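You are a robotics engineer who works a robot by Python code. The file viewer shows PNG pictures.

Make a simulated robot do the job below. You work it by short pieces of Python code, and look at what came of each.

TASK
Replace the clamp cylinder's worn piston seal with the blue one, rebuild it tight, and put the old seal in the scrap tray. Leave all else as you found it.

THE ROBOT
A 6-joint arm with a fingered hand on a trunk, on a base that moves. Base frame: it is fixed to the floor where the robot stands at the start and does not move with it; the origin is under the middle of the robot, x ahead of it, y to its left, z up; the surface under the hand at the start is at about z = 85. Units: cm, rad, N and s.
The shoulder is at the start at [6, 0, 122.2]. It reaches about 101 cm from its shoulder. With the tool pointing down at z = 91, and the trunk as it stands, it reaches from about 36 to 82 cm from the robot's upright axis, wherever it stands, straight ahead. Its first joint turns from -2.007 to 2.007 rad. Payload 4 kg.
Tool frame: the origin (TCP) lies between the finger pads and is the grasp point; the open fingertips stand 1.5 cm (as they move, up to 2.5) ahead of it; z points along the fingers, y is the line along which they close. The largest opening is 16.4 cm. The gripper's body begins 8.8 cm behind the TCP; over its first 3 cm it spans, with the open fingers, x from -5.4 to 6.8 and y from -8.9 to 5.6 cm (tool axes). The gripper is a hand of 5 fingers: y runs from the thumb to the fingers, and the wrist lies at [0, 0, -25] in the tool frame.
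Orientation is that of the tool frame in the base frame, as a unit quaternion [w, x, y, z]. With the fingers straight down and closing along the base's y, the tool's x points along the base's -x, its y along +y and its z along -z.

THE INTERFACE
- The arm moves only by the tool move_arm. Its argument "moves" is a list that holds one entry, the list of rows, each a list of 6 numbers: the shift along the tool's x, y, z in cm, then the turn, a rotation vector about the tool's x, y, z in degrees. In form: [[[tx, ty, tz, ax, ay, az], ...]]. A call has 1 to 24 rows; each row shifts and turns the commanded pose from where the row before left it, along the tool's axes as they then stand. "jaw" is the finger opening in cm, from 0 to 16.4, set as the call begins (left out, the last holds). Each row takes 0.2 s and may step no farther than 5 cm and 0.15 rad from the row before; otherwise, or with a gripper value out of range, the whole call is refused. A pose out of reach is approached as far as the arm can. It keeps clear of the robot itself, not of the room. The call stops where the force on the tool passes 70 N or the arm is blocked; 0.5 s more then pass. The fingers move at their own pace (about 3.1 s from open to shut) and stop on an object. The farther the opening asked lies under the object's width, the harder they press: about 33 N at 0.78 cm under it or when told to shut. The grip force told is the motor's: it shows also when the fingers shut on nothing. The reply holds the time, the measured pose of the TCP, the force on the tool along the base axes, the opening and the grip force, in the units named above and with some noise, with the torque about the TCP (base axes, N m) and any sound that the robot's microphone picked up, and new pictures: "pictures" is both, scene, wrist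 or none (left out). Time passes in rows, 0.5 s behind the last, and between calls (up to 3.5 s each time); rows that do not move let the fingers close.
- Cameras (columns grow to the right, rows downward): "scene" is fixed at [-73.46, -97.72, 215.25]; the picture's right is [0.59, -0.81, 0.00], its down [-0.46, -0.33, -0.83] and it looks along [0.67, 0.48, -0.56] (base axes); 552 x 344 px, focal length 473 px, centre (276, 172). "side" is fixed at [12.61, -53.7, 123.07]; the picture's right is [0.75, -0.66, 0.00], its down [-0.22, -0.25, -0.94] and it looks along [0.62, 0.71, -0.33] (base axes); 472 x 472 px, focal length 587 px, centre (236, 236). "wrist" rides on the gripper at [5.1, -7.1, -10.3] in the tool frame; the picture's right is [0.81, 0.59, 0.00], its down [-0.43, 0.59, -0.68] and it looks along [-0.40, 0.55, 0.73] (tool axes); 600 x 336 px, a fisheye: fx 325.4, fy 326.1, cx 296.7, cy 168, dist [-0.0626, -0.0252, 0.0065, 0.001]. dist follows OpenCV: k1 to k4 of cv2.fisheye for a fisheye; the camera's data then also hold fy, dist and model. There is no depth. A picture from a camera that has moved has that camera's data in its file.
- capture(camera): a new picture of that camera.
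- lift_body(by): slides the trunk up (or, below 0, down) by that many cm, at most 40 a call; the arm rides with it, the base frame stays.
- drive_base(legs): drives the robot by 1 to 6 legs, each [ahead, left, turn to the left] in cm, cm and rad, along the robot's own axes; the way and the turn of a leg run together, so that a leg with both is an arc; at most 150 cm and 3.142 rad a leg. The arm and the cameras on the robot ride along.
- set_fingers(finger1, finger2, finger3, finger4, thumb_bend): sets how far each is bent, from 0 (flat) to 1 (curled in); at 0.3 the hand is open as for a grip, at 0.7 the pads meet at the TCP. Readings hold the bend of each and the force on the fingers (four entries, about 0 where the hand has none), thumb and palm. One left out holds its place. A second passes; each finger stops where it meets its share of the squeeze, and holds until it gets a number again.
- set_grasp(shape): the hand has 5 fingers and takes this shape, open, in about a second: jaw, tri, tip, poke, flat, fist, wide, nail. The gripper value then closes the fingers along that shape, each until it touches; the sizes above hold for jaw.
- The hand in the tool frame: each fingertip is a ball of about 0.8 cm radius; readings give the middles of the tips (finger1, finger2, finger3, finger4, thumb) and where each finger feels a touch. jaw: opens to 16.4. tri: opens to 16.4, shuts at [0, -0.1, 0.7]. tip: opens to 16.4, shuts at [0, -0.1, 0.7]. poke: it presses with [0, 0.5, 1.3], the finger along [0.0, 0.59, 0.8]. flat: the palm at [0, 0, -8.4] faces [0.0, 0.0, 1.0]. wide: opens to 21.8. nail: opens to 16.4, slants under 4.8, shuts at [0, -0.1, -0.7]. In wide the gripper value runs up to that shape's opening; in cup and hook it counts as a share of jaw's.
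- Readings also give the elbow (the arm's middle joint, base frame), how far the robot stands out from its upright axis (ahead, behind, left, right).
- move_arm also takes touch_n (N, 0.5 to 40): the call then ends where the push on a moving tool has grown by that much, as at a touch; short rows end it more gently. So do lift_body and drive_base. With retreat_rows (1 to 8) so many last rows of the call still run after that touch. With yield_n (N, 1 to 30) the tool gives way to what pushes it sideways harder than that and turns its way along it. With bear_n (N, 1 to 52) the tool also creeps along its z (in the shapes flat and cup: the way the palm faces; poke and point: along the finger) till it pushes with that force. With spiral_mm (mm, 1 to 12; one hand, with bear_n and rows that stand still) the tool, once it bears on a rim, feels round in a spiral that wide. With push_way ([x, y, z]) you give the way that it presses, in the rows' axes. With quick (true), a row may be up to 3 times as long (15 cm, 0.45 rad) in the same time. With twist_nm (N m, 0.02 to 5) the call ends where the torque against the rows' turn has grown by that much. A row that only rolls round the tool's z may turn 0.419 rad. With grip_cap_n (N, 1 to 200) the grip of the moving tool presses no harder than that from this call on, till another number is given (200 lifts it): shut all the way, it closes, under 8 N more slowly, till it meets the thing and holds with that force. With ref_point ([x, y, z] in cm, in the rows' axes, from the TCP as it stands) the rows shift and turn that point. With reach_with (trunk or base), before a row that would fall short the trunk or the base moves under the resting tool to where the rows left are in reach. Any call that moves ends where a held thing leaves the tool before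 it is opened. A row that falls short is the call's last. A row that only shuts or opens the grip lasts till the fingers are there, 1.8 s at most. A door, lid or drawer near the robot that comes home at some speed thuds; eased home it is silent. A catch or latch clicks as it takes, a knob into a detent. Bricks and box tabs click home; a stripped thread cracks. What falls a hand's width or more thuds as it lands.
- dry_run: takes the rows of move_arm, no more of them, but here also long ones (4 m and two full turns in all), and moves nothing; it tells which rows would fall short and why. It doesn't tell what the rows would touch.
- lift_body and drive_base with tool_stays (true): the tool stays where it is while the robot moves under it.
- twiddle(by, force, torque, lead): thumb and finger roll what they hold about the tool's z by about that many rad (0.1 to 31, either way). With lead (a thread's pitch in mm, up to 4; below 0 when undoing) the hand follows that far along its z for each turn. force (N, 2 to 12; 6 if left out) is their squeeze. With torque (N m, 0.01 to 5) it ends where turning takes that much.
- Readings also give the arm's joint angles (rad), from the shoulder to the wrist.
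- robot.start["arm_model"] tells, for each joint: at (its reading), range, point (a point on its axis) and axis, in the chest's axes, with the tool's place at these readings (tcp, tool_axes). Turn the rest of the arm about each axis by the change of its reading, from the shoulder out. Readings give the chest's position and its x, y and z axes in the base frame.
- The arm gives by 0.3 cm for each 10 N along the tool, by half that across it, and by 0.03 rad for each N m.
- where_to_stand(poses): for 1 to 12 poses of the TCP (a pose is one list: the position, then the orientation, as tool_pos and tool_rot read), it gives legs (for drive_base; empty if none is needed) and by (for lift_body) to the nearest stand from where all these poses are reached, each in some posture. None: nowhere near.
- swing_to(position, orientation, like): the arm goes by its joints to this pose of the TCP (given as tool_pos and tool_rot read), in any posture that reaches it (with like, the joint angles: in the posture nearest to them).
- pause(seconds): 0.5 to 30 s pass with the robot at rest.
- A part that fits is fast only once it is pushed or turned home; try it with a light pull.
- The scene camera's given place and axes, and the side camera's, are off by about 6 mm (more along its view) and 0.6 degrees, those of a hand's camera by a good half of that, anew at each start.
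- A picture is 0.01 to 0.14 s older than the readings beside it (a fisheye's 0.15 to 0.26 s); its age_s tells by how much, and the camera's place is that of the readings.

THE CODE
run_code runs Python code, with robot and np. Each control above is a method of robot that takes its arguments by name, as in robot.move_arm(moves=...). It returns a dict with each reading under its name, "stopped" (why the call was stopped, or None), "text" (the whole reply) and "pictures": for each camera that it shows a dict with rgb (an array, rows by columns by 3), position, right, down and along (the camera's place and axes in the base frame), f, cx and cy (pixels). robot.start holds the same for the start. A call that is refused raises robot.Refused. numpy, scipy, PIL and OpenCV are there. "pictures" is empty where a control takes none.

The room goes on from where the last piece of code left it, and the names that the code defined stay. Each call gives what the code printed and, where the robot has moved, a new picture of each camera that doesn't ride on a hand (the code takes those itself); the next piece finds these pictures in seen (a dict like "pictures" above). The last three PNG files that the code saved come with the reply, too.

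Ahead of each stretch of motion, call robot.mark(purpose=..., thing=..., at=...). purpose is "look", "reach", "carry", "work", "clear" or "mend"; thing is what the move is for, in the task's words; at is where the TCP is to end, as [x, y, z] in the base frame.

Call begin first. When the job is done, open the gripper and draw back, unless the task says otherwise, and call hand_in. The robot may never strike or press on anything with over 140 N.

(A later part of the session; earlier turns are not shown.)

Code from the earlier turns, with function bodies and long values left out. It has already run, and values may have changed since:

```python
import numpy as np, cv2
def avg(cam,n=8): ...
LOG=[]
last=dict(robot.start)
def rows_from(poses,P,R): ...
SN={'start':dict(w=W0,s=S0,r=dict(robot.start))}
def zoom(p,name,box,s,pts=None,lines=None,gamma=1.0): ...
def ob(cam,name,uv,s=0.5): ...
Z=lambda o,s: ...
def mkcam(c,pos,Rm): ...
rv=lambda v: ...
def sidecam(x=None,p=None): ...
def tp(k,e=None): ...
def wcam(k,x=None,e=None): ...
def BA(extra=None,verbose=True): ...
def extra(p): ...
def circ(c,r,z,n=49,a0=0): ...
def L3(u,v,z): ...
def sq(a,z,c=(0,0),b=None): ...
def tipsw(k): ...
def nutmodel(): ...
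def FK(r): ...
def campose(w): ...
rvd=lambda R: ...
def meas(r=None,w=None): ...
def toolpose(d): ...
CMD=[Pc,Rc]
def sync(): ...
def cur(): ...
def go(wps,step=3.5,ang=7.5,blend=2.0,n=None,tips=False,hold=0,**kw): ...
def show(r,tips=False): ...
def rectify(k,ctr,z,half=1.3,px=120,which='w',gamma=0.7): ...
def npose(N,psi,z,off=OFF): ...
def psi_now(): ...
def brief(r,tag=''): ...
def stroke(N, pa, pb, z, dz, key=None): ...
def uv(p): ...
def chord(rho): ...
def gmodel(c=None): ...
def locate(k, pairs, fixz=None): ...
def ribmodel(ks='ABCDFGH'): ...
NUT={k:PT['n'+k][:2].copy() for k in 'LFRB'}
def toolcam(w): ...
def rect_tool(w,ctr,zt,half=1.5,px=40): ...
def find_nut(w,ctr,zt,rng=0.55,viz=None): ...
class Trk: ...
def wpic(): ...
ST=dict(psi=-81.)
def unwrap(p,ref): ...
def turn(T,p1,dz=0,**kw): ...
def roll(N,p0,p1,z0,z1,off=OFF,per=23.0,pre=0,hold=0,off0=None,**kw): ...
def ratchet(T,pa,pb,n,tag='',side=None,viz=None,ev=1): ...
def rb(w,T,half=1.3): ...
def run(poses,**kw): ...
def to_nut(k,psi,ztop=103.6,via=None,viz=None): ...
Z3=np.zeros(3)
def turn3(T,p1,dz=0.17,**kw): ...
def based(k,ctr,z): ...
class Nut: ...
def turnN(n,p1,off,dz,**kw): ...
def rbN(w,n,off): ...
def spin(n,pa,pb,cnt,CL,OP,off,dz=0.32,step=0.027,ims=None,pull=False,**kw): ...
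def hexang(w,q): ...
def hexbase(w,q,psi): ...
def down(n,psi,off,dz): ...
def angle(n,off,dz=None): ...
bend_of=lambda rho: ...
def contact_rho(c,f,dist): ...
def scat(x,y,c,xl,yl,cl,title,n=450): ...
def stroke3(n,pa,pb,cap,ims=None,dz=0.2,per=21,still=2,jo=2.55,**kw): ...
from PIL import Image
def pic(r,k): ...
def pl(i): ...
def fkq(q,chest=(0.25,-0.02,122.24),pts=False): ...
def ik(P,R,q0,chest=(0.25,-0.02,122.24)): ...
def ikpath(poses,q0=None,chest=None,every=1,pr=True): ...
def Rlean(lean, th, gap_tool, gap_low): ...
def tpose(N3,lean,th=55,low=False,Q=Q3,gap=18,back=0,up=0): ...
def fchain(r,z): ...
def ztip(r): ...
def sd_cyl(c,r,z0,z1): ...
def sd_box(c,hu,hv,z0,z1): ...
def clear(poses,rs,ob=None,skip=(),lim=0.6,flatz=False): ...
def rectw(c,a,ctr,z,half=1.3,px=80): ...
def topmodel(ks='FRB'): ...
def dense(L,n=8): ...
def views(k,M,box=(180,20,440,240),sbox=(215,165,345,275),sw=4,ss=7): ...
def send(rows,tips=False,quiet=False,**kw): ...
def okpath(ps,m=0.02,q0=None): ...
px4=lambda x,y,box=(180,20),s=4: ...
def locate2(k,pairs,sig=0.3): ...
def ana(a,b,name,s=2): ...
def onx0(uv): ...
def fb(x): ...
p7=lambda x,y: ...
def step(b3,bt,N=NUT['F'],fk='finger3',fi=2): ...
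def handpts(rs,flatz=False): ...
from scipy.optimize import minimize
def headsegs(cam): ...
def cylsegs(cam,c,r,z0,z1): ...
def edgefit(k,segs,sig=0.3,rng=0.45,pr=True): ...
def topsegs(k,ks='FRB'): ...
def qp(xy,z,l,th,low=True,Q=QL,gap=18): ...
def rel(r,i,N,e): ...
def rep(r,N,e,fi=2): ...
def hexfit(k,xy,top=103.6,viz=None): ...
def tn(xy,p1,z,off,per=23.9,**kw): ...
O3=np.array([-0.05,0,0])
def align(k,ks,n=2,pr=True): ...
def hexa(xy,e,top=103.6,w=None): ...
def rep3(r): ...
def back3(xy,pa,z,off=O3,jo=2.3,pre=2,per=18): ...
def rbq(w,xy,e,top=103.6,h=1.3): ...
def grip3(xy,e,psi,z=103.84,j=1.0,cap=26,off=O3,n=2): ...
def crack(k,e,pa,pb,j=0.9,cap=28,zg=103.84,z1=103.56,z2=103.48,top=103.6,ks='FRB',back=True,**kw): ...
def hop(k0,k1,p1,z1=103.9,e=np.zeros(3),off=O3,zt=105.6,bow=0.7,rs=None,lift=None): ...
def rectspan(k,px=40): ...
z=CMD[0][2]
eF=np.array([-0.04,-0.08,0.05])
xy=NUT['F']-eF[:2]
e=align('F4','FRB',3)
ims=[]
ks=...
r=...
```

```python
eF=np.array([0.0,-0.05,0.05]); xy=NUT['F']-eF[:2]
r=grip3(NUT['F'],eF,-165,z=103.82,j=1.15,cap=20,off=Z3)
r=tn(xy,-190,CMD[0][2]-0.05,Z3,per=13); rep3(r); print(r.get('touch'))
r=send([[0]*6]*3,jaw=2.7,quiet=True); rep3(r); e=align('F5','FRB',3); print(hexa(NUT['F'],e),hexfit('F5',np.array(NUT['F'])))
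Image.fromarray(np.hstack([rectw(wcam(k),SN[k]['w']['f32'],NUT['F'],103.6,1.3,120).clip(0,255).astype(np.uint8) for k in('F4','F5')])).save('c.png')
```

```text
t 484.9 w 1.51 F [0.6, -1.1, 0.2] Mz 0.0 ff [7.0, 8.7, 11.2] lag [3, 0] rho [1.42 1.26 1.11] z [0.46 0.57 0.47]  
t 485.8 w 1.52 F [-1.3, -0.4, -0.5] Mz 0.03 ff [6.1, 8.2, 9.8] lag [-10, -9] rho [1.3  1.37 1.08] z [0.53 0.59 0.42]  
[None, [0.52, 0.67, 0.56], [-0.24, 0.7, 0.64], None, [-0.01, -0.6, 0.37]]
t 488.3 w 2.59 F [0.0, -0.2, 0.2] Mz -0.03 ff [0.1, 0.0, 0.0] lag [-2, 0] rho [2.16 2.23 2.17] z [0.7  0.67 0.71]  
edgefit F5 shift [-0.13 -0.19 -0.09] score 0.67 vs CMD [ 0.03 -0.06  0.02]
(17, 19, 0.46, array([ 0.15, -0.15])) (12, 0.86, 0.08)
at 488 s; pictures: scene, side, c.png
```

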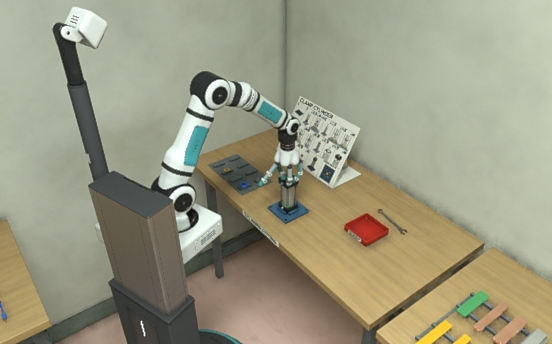

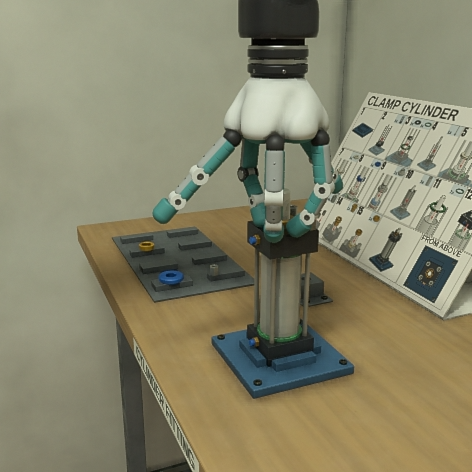

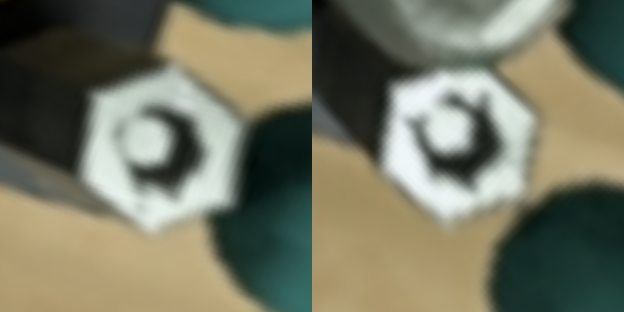

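```python
def crack(k,e,pa,pb,j=0.85,cap=30,zg=103.82,z1=103.56,z2=103.48,top=103.6,o0=(-0.05,0.2),o1=(-0.18,0.25),per=21,still=3,**kw):
    dz=top-103.6; xy=np.array(NUT[k])-e[:2]; o0=np.r_[o0,0]; o1=np.r_[o1,0]
    P0,R0=cur(); ps=[npose(xy,pa,zg+dz-e[2],o0)]*still+[npose(xy,pa,z1+dz-e[2],o0)]
    n=int(np.ceil(abs(pb-pa)/per)); ps+=[npose(xy,pa+(pb-pa)*(i+1)/n,z1+dz-e[2]+(z2-z1)*(i+1)/n,o1) for i in range(n)]
    r=send(rows_from(ps,P0,R0),jaw=j,grip_cap_n=cap,quiet=True,**kw); ST['psi']=float(pb) if not r['stopped'] else unwrap(psi_now(),pb); rep3(r); return r
def letgo(k,ks='FRB',top=103.6,up=0.3,name='tmp'):
    r=send([[0]*6,[0,0,-up,0,0,0],[0]*6],jaw=2.7,quiet=True)
    for i in range(3):
        if min(np.hypot(*np.array(r['fingertips'])[[1,2,4],:2].T))>1.75: break
        r=send([[0]*6],jaw=2.7,quiet=True)
    e=align(name,ks,3,pr=False); h=hexa(NUT[k],e,top); h2=hexfit(name,np.array(NUT[k]),top); print('   t',r['time_s'],'e',e.round(2),'hex',h[:3],h2); return e
r=crack('F',eF,-191,-133); print(r.get('touch'))
zoom(avg('side',3),'b.png',(255,200,300,245),14,gamma=.6)
e=letgo('F',name='F6')
Image.fromarray(np.hstack([rectw(wcam(k),SN[k]['w']['f32'],NUT['F'],103.6,1.3,120).clip(0,255).astype(np.uint8) for k in('F5','F6')])).save('c.png')
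```

```text
t 490.2 w 1.3 F [1.7, -1.1, 2.0] Mz -0.07 ff [0.0, 0.0, 0.1] lag [30, 30] rho [0.9  1.4  0.49] z [0.32 0.47 0.14]  
None
   t 493.1 e [-0.85  0.05  0.38] hex (32, 36, 0.6) (30, 0.73, 0.09)
at 493 s; pictures: scene, side, b.png, c.png
```

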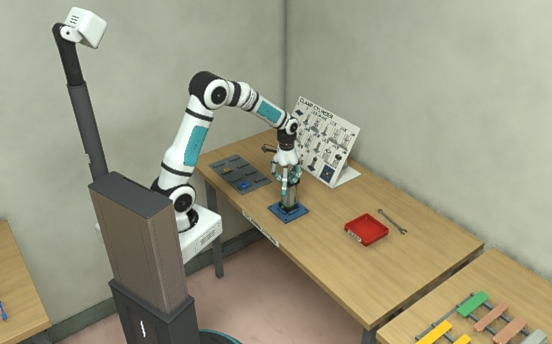

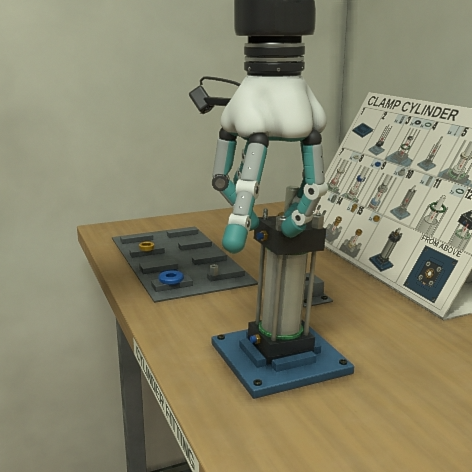

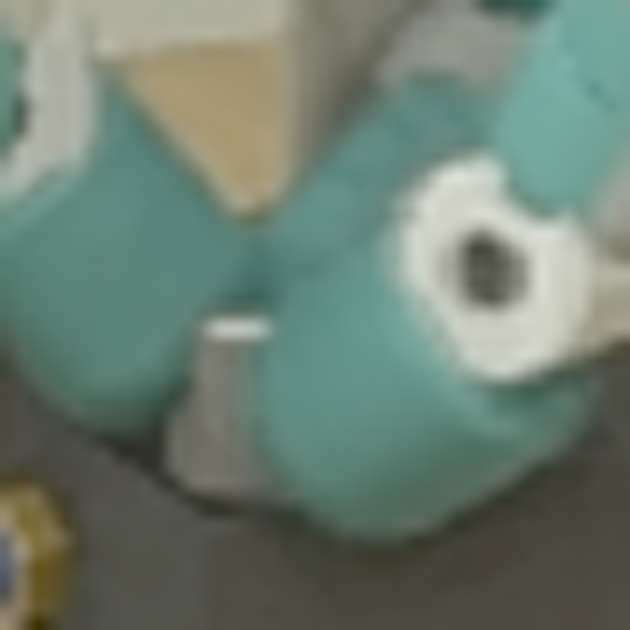

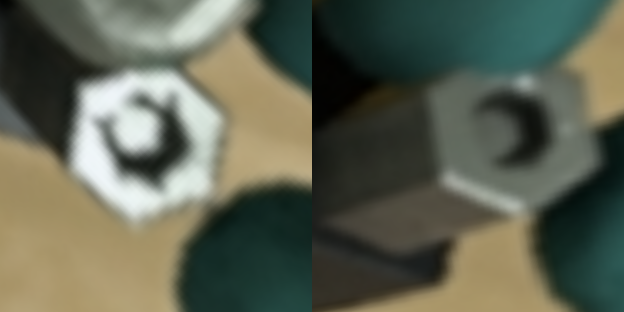

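```python
show(last,True)
r=tn(NUT['F']-eF[:2],-172,103.95,O3,per=13,hold=1); rep3(r)
e=align('F7','FRB',3); print(hexa(NUT['F'],e),hexfit('F7',np.array(NUT['F'])),hexfit('F7',np.array(NUT['R'])))
Image.fromarray(np.hstack([rectw(wcam(k),SN[k]['w']['f32'],NUT['F'],103.6,1.3,120).clip(0,255).astype(np.uint8) for k in('F5','F7')])).save('c.png')
```

```text
t 493.1 P [ 55.3  -10.85 104.07] rv [   0.29   -0.58 -133.33] F [-5.0, -2.4, 7.5] M [-0.06, -0.12, -0.09] w 2.92 g 0.0 ff [0.1, 9.3, 0.0, 0.1, 0.0, 0.0] STOP: None
   tips [[11.15, -3.62, -0.96], [1.27, 2.06, 0.62], [-1.29, 1.67, 0.74], [-10.98, -3.58, -0.81], [-0.01, -2.12, 0.64]] bend [0.0, 0.62, 0.63, 0.04, 0.63] j [0.216, 0.407, 0.0, 1.892, -0.003, 0.836, 0.541]
   extra {'touch': [None, [1.83, 2.05, 0.95], None, None, None]}
t 494.3 w 2.79 F [0.2, -0.4, -0.3] Mz 0.0 ff [0.0, 0.1, 0.0] lag [0, 1] rho [2.18 2.11 2.12] z [0.71 0.74 0.64]  
edgefit F7 shift [-0.2  -0.15  0.08] score 0.60 vs CMD [-0.15 -0.05  0.12]
(35, 36, 0.63, array([0.12, 0.02])) (36, 0.89, 0.07) (24, 0.86, 0.03)
at 494 s; pictures: scene, side, c.png
```

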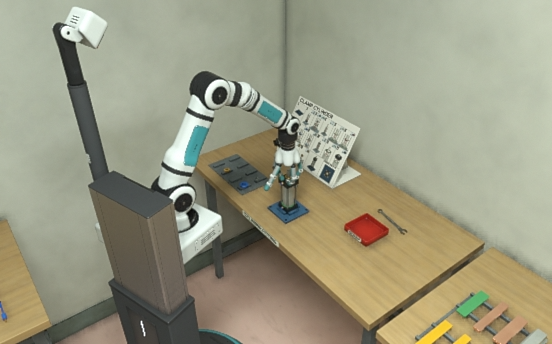

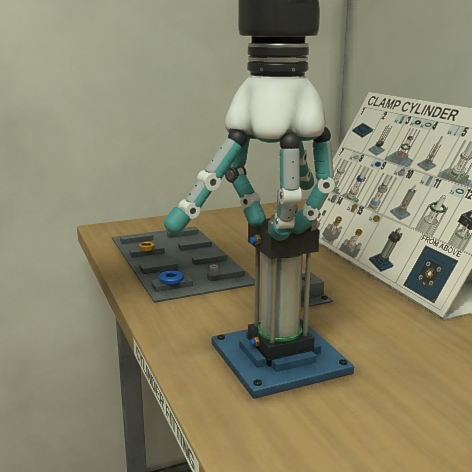

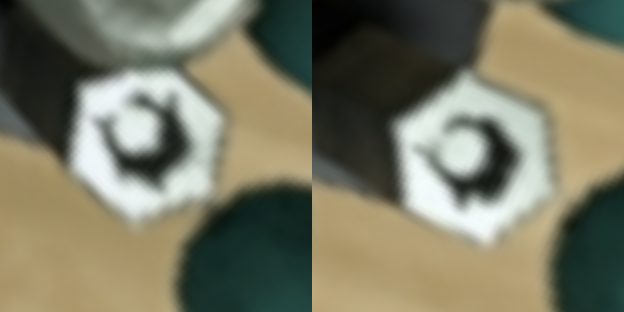

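```python
def reg(a,b,box,s=1):
    x0,y0,x1,y1=box; A=np.sqrt(a[y0:y1,x0:x1].mean(2)).astype(np.float32); best=None
    def f(t):
        M=np.float32([[1,0,x0+t[0]],[0,1,y0+t[1]]]); B=np.sqrt(cv2.warpAffine(b.mean(2).astype(np.float32),M,(x1-x0,y1-y0),flags=cv2.INTER_CUBIC|cv2.WARP_INVERSE_MAP).clip(1))
        return -np.corrcoef(A.ravel(),B.ravel())[0,1]
    s=minimize(f,[0,0],method='Nelder-Mead',options=dict(initial_simplex=[[0,0],[.7,0],[0,.7]],xatol=.01)); return s.x.round(2),round(-s.fun,3)
boxes=dict(plate=(225,365,275,400),capport=(245,332,268,352),capR=(295,330,320,352),Lcorner=(243,216,256,245),port=(248,232,263,246),headbotR=(300,245,323,260),headbotF=(262,252,285,264),nutF=(266,217,283,238),nutR=(302,213,319,234),rodtop=(273,186,292,198))
for k in('h1','tF6','tB0','R0','R11','R13'):
    print(k,{n:tuple(float(v) for v in reg(SN['start']['s']['f32'],SN[k]['s']['f32'],b)[0]) for n,b in boxes.items() if reg(SN['start']['s']['f32'],SN[k]['s']['f32'],b)[1]>0.9})
Image.fromarray(np.hstack([zoom(SN[k]['s'],None,(240,205,325,275),6,gamma=.6) for k in('start','R11')])).save('a.png')
zoom(SN['tF8']['w'],'b.png',(290,0,480,130),5,gamma=.7)
```

```text
h1 {'plate': (0.0, 0.0), 'capport': (0.0, 0.0), 'capR': (0.0, 0.0), 'Lcorner': (-0.07, 0.06), 'port': (-0.1, 0.07), 'headbotR': (-0.02, 0.03), 'headbotF': (0.03, -0.0), 'nutF': (0.0, 0.0), 'nutR': (0.03, -0.01), 'rodtop': (-0.07, 0.04)}
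tF6 {'plate': (0.0, 0.02), 'capport': (-0.05, -0.1), 'capR': (-0.06, -0.11), 'headbotR': (-0.07, 0.14), 'nutR': (-0.07, -0.0)}
tB0 {'plate': (0.0, 0.0), 'capport': (-0.14, -0.16), 'capR': (-0.17, 0.02), 'headbotR': (-0.09, 0.26)}
R0 {'plate': (0.0, 0.0), 'capport': (0.0, 0.0), 'capR': (-0.02, -0.01), 'Lcorner': (0.03, 0.19), 'port': (0.08, 0.2), 'headbotR': (-0.05, 0.2), 'headbotF': (0.16, -0.01), 'nutR': (0.08, 0.03)}
R11 {'plate': (0.0, 0.0), 'capport': (-0.05, -0.01), 'capR': (-0.1, -0.15), 'Lcorner': (-0.52, -0.04), 'port': (-0.56, -0.04), 'headbotR': (-0.25, -0.16), 'headbotF': (-0.04, 0.13)}
R13 {'plate': (0.0, 0.0), 'capport': (-0.18, 0.03), 'capR': (-0.29, -0.1), 'Lcorner': (-0.91, 0.1), 'port': (-0.84, 0.05), 'headbotR': (-0.49, -0.09), 'headbotF': (-0.18, 0.13)}
at 494 s; pictures: a.png, b.png
```

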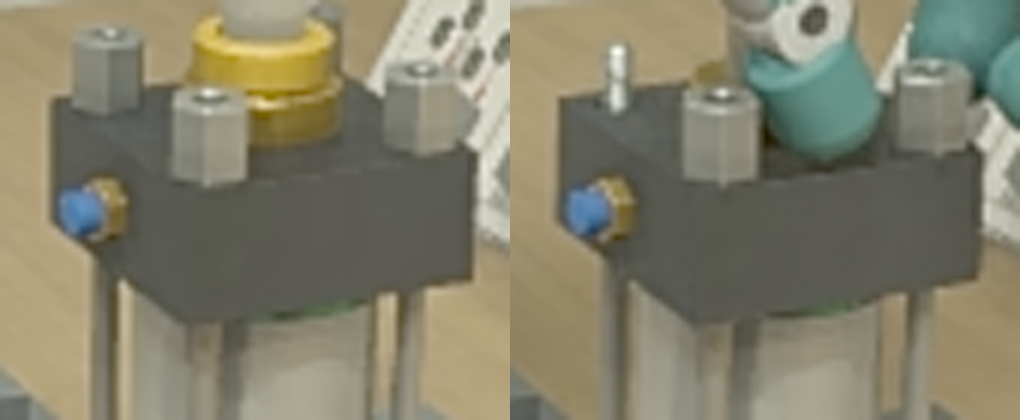

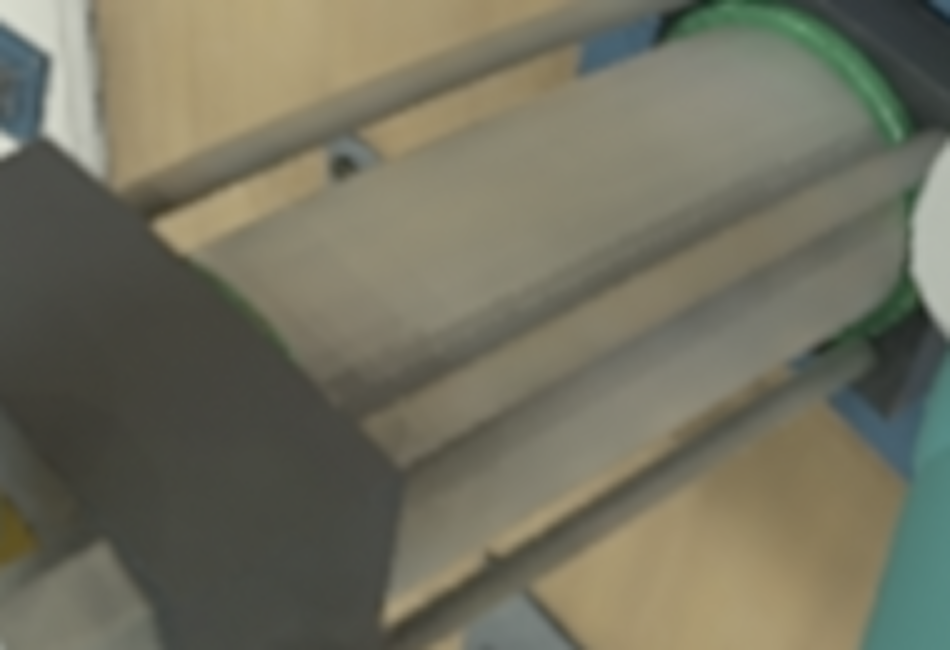

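```python
boxes['tierodL']=(254,209,263,222); boxes['oring']=(262,325,300,345); boxes['oringtop']=(275,252,305,262)
for a,b in(('R0','R1'),('R0','R5'),('start','g3'),('start','g2'),('start','g4')):
    print(a,b,SN[b]['r']['force'],{n:tuple(float(v) for v in reg(SN[a]['s']['f32'],SN[b]['s']['f32'],bx)[0]) for n,bx in boxes.items() if reg(SN[a]['s']['f32'],SN[b]['s']['f32'],bx)[1]>0.93})
for n,row in(('roll30',[0,0,0,0,0,30]),('roll60',[0,0,0,0,0,60])):
    try: print(n,robot.dry_run(moves=[[row]])['text'][:200])
    except Exception as ex: print(n,ex)
# chart detail
for k in SN:
    pass
zoom(avg('side',24),'a.png',(315,90,472,320),5,gamma=1.0)
```

```text
R0 R1 [-4.6, -1.2, 16.0] {'plate': (0.0, 0.0), 'capport': (0.06, -0.33), 'capR': (0.08, -0.25), 'Lcorner': (0.18, -0.19), 'port': (0.16, -0.23), 'headbotR': (0.11, -0.13), 'headbotF': (0.18, -0.19), 'nutF': (0.15, -0.19), 'nutR': (0.22, -0.15), 'tierodL': (0.26, -0.46), 'oring': (0.13, -0.34), 'oringtop': (0.03, -0.19)}
R0 R5 [0.6, 0.1, 0.9] {'plate': (0.0, 0.0), 'capport': (-0.18, 0.16), 'capR': (-0.05, -0.01), 'Lcorner': (-0.28, 0.17), 'port': (-0.35, 0.23), 'headbotR': (-0.11, 0.32), 'headbotF': (-0.38, 0.26), 'tierodL': (-0.36, 0.32), 'oring': (-0.18, 0.25), 'oringtop': (-0.44, 0.27)}
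start g3 [-2.8, -1.7, 21.6] {'plate': (0.0, 0.0), 'capport': (0.15, -0.25), 'capR': (0.08, -0.28), 'Lcorner': (0.59, -0.74), 'port': (0.41, -0.53), 'headbotR': (0.02, -0.27), 'headbotF': (0.2, -0.56), 'nutR': (0.2, -0.22), 'oring': (0.12, -0.49), 'oringtop': (0.29, -0.54)}
start g2 [2.0, -2.5, 4.7] {'plate': (0.0, 0.0), 'capport': (0.12, -0.29), 'capR': (0.08, -0.06), 'Lcorner': (0.61, -0.39), 'port': (0.51, -0.29), 'headbotR': (0.03, -0.11), 'headbotF': (0.11, -0.48), 'nutR': (0.14, -0.19), 'oring': (0.21, -0.41), 'oringtop': (0.32, -0.4)}
start g4 [0.4, 0.4, 0.1] {'plate': (0.0, 0.0), 'capport': (0.12, -0.3), 'capR': (0.08, -0.32), 'Lcorner': (0.57, -0.64), 'port': (0.37, -0.47), 'headbotR': (0.03, -0.25), 'headbotF': (0.1, -0.55), 'oring': (0.12, -0.49), 'oringtop': (0.26, -0.5)}
roll30 every row is in reach
fingertips at the last pose, as now bent (base frame): [[67.2, -11.9, 105.0], [56.1, -13.2, 103.3], [53.8, -12.1, 103.3], [46.7, -3.5, 104.9], [56.4, -9.1, 103.4]]
roll60 every row is in reach
fingertips at the last pose, as now bent (base frame): [[65.3, -17.6, 105.0], [55.0, -13.2, 103.3], [53.5, -11.1, 103.3], [51.6, -0.1, 104.9], [57.3, -9.8, 103.4]]
at 494 s; pictures: scene, side, a.png
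```

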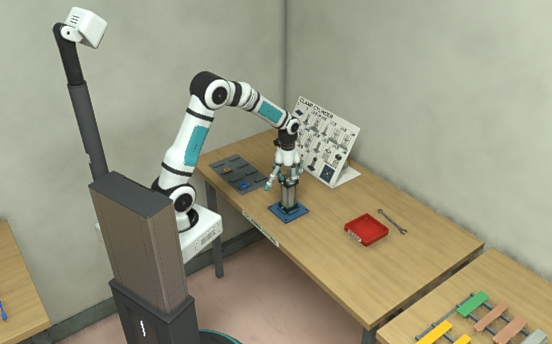

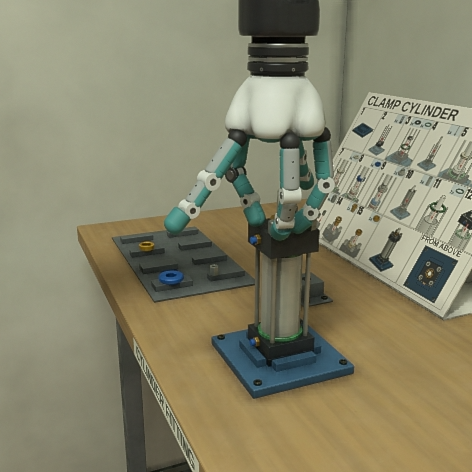

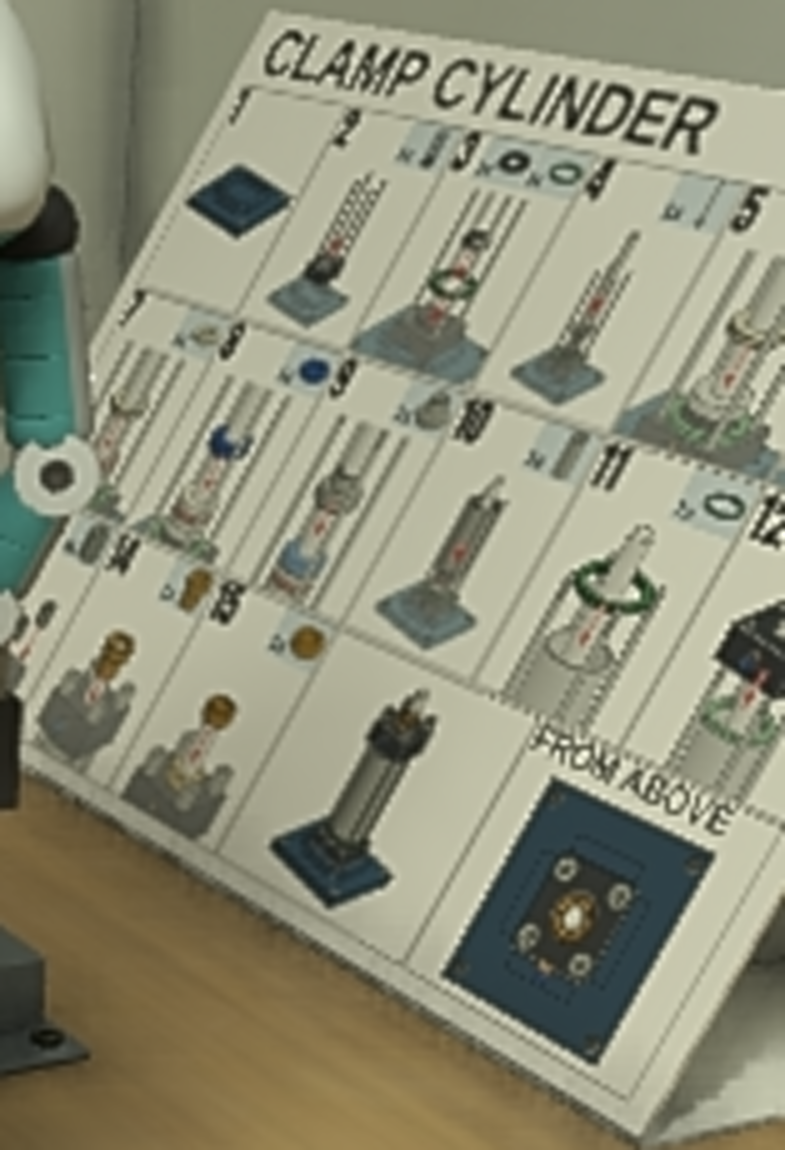

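```python
import inspect, types
names=[n for n,v in globals().items() if isinstance(v,(types.FunctionType,type)) and not n.startswith('_')]
out=[]
for n in names:
    try:
        out.append(n+str(inspect.signature(globals()[n])))
    except Exception as ex:
        out.append(n)
print('; '.join(out))
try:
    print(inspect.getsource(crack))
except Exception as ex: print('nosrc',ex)
print(type(LOG),len(LOG))
print(LOG[-1] if not isinstance(LOG[-1],dict) else {k:v for k,v in LOG[-1].items() if k!='pictures'})
from PIL import Image
for c in ['side','wrist','scene']:
    p=robot.capture(camera=c)['pictures'][c]
    Image.fromarray(p['rgb']).resize((p['rgb'].shape[1]*2,p['rgb'].shape[0]*2),Image.LANCZOS).save(f'/tmp/c_{c}.png')
```

```text
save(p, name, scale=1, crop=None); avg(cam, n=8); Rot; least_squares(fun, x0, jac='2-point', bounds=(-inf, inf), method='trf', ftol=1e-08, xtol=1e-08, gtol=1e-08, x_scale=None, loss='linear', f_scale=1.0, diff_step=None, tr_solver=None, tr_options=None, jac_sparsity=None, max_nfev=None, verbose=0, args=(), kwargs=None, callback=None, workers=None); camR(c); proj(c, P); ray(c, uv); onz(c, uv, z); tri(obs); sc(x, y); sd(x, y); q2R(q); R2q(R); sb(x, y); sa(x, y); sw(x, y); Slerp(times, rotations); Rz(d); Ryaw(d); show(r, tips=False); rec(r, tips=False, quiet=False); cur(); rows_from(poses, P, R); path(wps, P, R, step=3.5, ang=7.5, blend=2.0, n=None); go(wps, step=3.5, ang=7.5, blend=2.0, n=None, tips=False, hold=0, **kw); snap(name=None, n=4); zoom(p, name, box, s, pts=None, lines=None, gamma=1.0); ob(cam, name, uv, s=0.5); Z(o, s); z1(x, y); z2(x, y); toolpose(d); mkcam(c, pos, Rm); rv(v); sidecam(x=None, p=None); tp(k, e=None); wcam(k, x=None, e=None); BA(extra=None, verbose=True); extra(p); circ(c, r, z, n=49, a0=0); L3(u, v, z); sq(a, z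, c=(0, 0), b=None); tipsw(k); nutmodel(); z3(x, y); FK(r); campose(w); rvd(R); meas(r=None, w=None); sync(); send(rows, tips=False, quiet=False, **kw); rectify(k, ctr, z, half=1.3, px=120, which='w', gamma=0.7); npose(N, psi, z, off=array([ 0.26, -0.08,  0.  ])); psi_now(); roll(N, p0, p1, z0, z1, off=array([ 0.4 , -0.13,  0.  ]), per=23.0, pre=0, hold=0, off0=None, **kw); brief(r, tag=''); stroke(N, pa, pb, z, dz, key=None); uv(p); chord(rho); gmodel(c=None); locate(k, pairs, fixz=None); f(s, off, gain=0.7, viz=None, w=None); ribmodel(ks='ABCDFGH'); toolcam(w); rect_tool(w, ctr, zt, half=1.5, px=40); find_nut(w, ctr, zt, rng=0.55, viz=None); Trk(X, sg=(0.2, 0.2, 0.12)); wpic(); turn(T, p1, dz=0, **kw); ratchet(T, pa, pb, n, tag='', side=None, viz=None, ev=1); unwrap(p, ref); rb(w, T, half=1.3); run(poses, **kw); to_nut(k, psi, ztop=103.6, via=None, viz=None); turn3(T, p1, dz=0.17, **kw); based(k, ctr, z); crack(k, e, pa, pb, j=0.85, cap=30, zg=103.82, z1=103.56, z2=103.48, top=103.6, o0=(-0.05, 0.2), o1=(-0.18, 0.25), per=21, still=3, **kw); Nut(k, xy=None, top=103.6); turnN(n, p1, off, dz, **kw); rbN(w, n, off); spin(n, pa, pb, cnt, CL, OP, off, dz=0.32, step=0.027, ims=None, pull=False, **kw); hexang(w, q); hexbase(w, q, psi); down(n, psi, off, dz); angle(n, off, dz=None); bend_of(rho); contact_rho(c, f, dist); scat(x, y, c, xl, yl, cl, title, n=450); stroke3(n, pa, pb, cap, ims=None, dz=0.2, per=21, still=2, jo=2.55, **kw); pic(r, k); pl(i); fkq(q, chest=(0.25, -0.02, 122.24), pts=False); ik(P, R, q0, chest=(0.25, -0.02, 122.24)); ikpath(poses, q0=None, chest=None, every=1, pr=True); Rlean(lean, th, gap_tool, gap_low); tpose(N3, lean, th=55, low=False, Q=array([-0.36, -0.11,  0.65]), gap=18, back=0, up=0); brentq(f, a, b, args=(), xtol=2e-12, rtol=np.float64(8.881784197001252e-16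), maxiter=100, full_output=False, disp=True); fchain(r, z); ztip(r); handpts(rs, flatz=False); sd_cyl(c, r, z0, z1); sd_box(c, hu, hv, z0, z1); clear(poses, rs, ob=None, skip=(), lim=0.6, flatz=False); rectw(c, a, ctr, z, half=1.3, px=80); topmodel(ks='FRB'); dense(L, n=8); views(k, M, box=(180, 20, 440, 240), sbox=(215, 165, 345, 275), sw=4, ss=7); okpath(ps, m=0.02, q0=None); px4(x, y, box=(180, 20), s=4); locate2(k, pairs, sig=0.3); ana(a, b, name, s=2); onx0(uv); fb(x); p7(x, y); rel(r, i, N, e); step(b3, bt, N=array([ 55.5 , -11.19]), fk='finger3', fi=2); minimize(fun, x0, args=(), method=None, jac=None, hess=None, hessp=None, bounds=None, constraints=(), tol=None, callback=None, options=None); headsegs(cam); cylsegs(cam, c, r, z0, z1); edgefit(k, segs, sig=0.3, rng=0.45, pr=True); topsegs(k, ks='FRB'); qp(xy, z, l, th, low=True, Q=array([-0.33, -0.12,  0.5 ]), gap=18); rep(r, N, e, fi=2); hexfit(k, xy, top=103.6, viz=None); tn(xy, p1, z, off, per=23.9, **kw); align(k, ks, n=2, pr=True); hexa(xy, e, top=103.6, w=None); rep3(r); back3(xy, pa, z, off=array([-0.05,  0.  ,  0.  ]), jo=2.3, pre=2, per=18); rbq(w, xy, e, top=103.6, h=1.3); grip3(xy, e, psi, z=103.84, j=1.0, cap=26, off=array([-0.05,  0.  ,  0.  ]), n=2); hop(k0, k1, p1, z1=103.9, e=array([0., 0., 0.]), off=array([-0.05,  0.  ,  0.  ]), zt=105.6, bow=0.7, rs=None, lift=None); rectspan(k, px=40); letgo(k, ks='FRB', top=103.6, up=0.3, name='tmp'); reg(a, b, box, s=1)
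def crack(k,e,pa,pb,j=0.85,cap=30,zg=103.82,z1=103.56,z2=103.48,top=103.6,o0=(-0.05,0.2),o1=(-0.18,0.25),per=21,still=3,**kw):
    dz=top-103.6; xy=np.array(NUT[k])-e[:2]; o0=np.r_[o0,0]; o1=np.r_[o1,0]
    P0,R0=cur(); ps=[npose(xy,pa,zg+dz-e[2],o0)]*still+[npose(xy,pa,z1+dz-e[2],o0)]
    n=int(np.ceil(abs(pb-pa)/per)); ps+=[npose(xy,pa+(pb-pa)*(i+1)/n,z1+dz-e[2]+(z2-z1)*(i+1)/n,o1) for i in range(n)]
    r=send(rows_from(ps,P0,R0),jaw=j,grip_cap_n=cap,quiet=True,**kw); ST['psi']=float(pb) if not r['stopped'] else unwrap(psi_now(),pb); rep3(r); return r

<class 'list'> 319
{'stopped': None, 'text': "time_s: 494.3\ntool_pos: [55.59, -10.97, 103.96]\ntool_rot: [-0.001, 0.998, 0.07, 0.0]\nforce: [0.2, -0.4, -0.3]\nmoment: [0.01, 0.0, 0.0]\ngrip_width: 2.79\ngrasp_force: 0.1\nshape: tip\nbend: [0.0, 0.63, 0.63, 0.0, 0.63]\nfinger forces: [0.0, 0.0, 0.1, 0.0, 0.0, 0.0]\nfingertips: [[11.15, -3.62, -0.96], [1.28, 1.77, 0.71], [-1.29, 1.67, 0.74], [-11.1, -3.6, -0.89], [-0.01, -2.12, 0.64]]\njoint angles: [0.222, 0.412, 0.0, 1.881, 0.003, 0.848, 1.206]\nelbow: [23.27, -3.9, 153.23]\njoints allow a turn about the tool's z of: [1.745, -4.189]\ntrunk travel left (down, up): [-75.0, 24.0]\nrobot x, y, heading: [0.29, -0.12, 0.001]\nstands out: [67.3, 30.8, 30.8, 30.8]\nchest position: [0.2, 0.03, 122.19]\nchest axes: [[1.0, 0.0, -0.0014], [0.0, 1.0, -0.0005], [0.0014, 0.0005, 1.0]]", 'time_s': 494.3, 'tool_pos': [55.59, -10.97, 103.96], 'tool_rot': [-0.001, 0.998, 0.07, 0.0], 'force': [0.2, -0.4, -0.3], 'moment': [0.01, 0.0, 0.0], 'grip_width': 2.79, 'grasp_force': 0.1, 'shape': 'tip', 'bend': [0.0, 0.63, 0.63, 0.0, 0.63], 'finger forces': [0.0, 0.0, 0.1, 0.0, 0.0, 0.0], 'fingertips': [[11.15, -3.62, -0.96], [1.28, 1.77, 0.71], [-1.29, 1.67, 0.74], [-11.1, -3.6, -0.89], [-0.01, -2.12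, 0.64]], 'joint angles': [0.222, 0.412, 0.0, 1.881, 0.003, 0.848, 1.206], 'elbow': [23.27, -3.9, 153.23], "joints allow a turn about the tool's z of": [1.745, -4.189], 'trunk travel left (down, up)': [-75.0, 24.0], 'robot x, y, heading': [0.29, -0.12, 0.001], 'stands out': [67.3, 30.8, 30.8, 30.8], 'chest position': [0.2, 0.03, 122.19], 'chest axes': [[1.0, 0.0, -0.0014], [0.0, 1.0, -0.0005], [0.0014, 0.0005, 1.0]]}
at 494 s; pictures: c_side.png, c_wrist.png, c_scene.png
```

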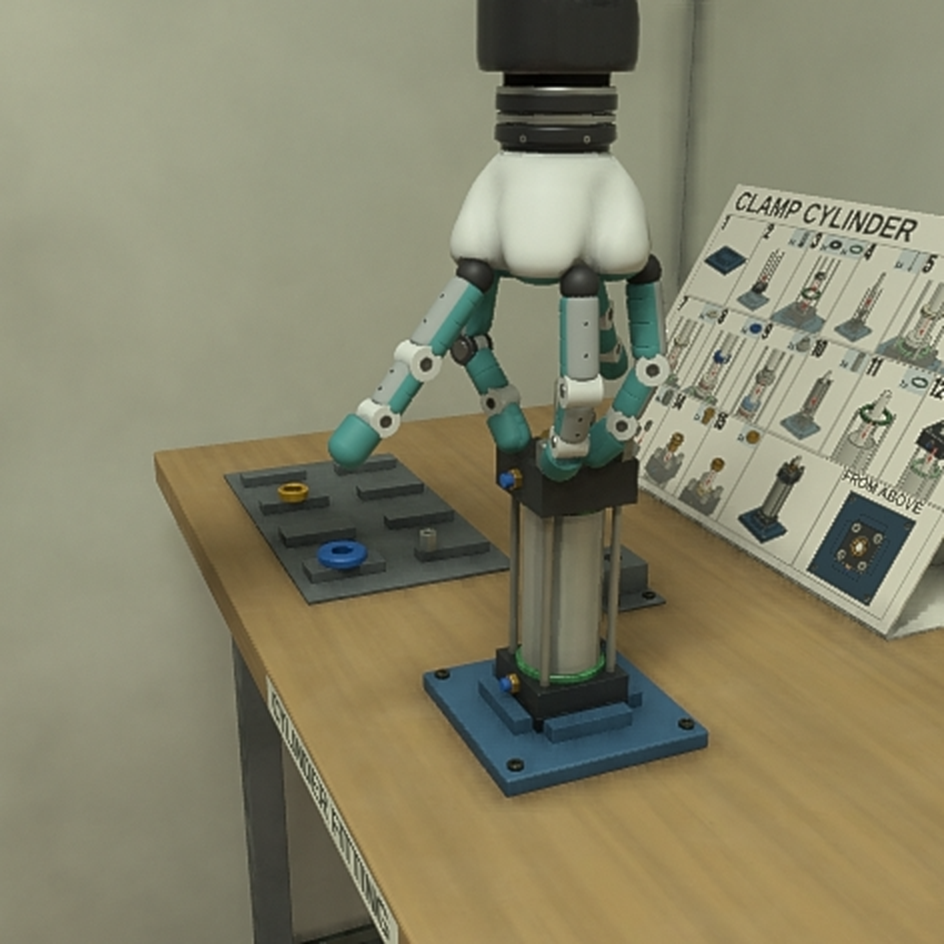

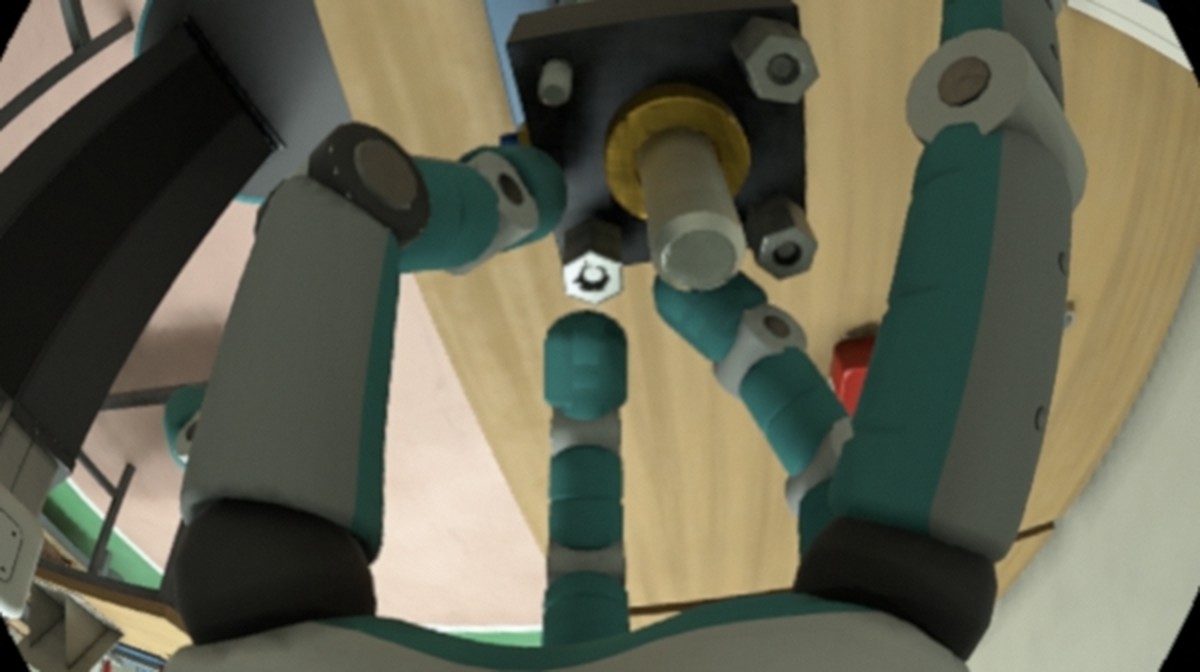

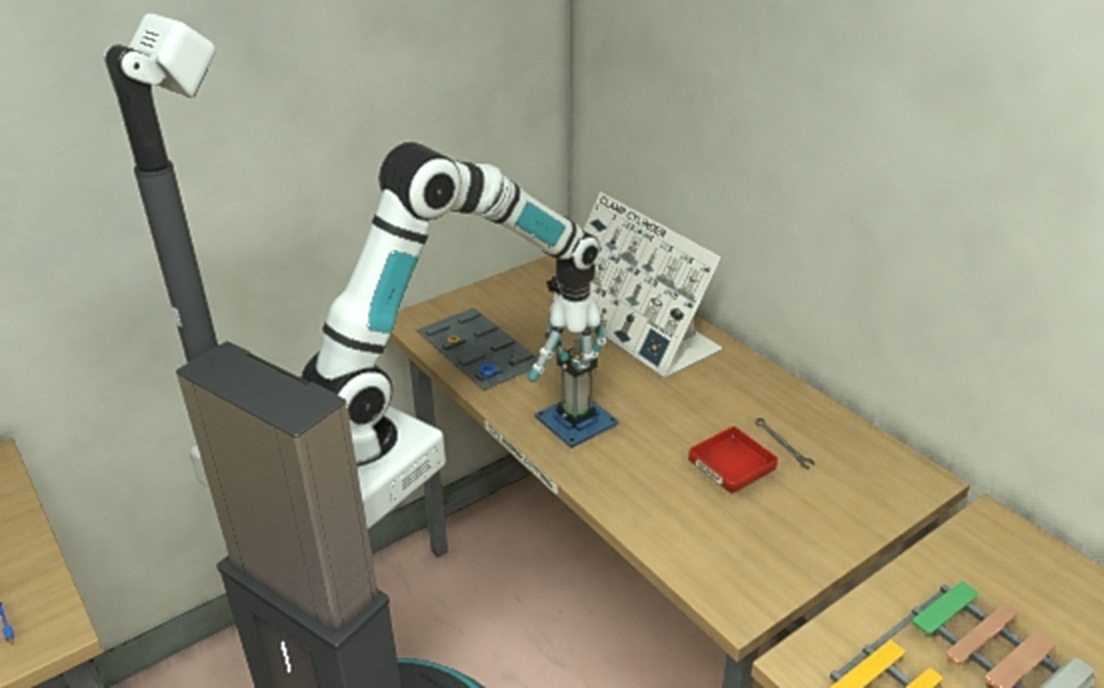

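```python
keys={}
for i,r in enumerate(LOG):
    for k in r:
        keys.setdefault(k,[]).append(i)
for k,v in keys.items():
    if len(v)<300: print(k,len(v),v[:6])
for i,r in enumerate(LOG):
    if 'roll' in r['text'] or 'stroke' in r['text']:
        l=[x for x in r['text'].split('\n') if 'roll' in x or 'stroke' in x]
        print(i,r['time_s'],l,r['stopped'])
```

```text
joints allow a turn about the tool's z of 206 [1, 2, 3, 5, 6, 7]
mean force 153 [4, 7, 17, 18, 20, 22]
touch 164 [4, 7, 8, 10, 11, 12]
fingers rolled 4 [4, 163, 206, 209]
strokes 4 [4, 163, 206, 209]
stopped in row 1 1 [77]
stopped in row 8 1 [79]
stopped in row 3 1 [86]
stopped in row 9 2 [149, 160]
stopped in row 5 2 [155, 188]
out of reach, approached as far as the arm can 1 [229]
stopped in row 6 1 [248]
stopped in row 4 1 [256]
4 13.3 ['fingers rolled: -0.297', 'strokes: 1'] None
163 247.1 ['fingers rolled: -0.559', 'strokes: 1'] None
206 315.7 ['fingers rolled: -0.559', 'strokes: 1'] None
209 325.4 ['fingers rolled: -0.803', 'strokes: 1'] None
at 494 s; pictures: none, as the robot has not moved
```

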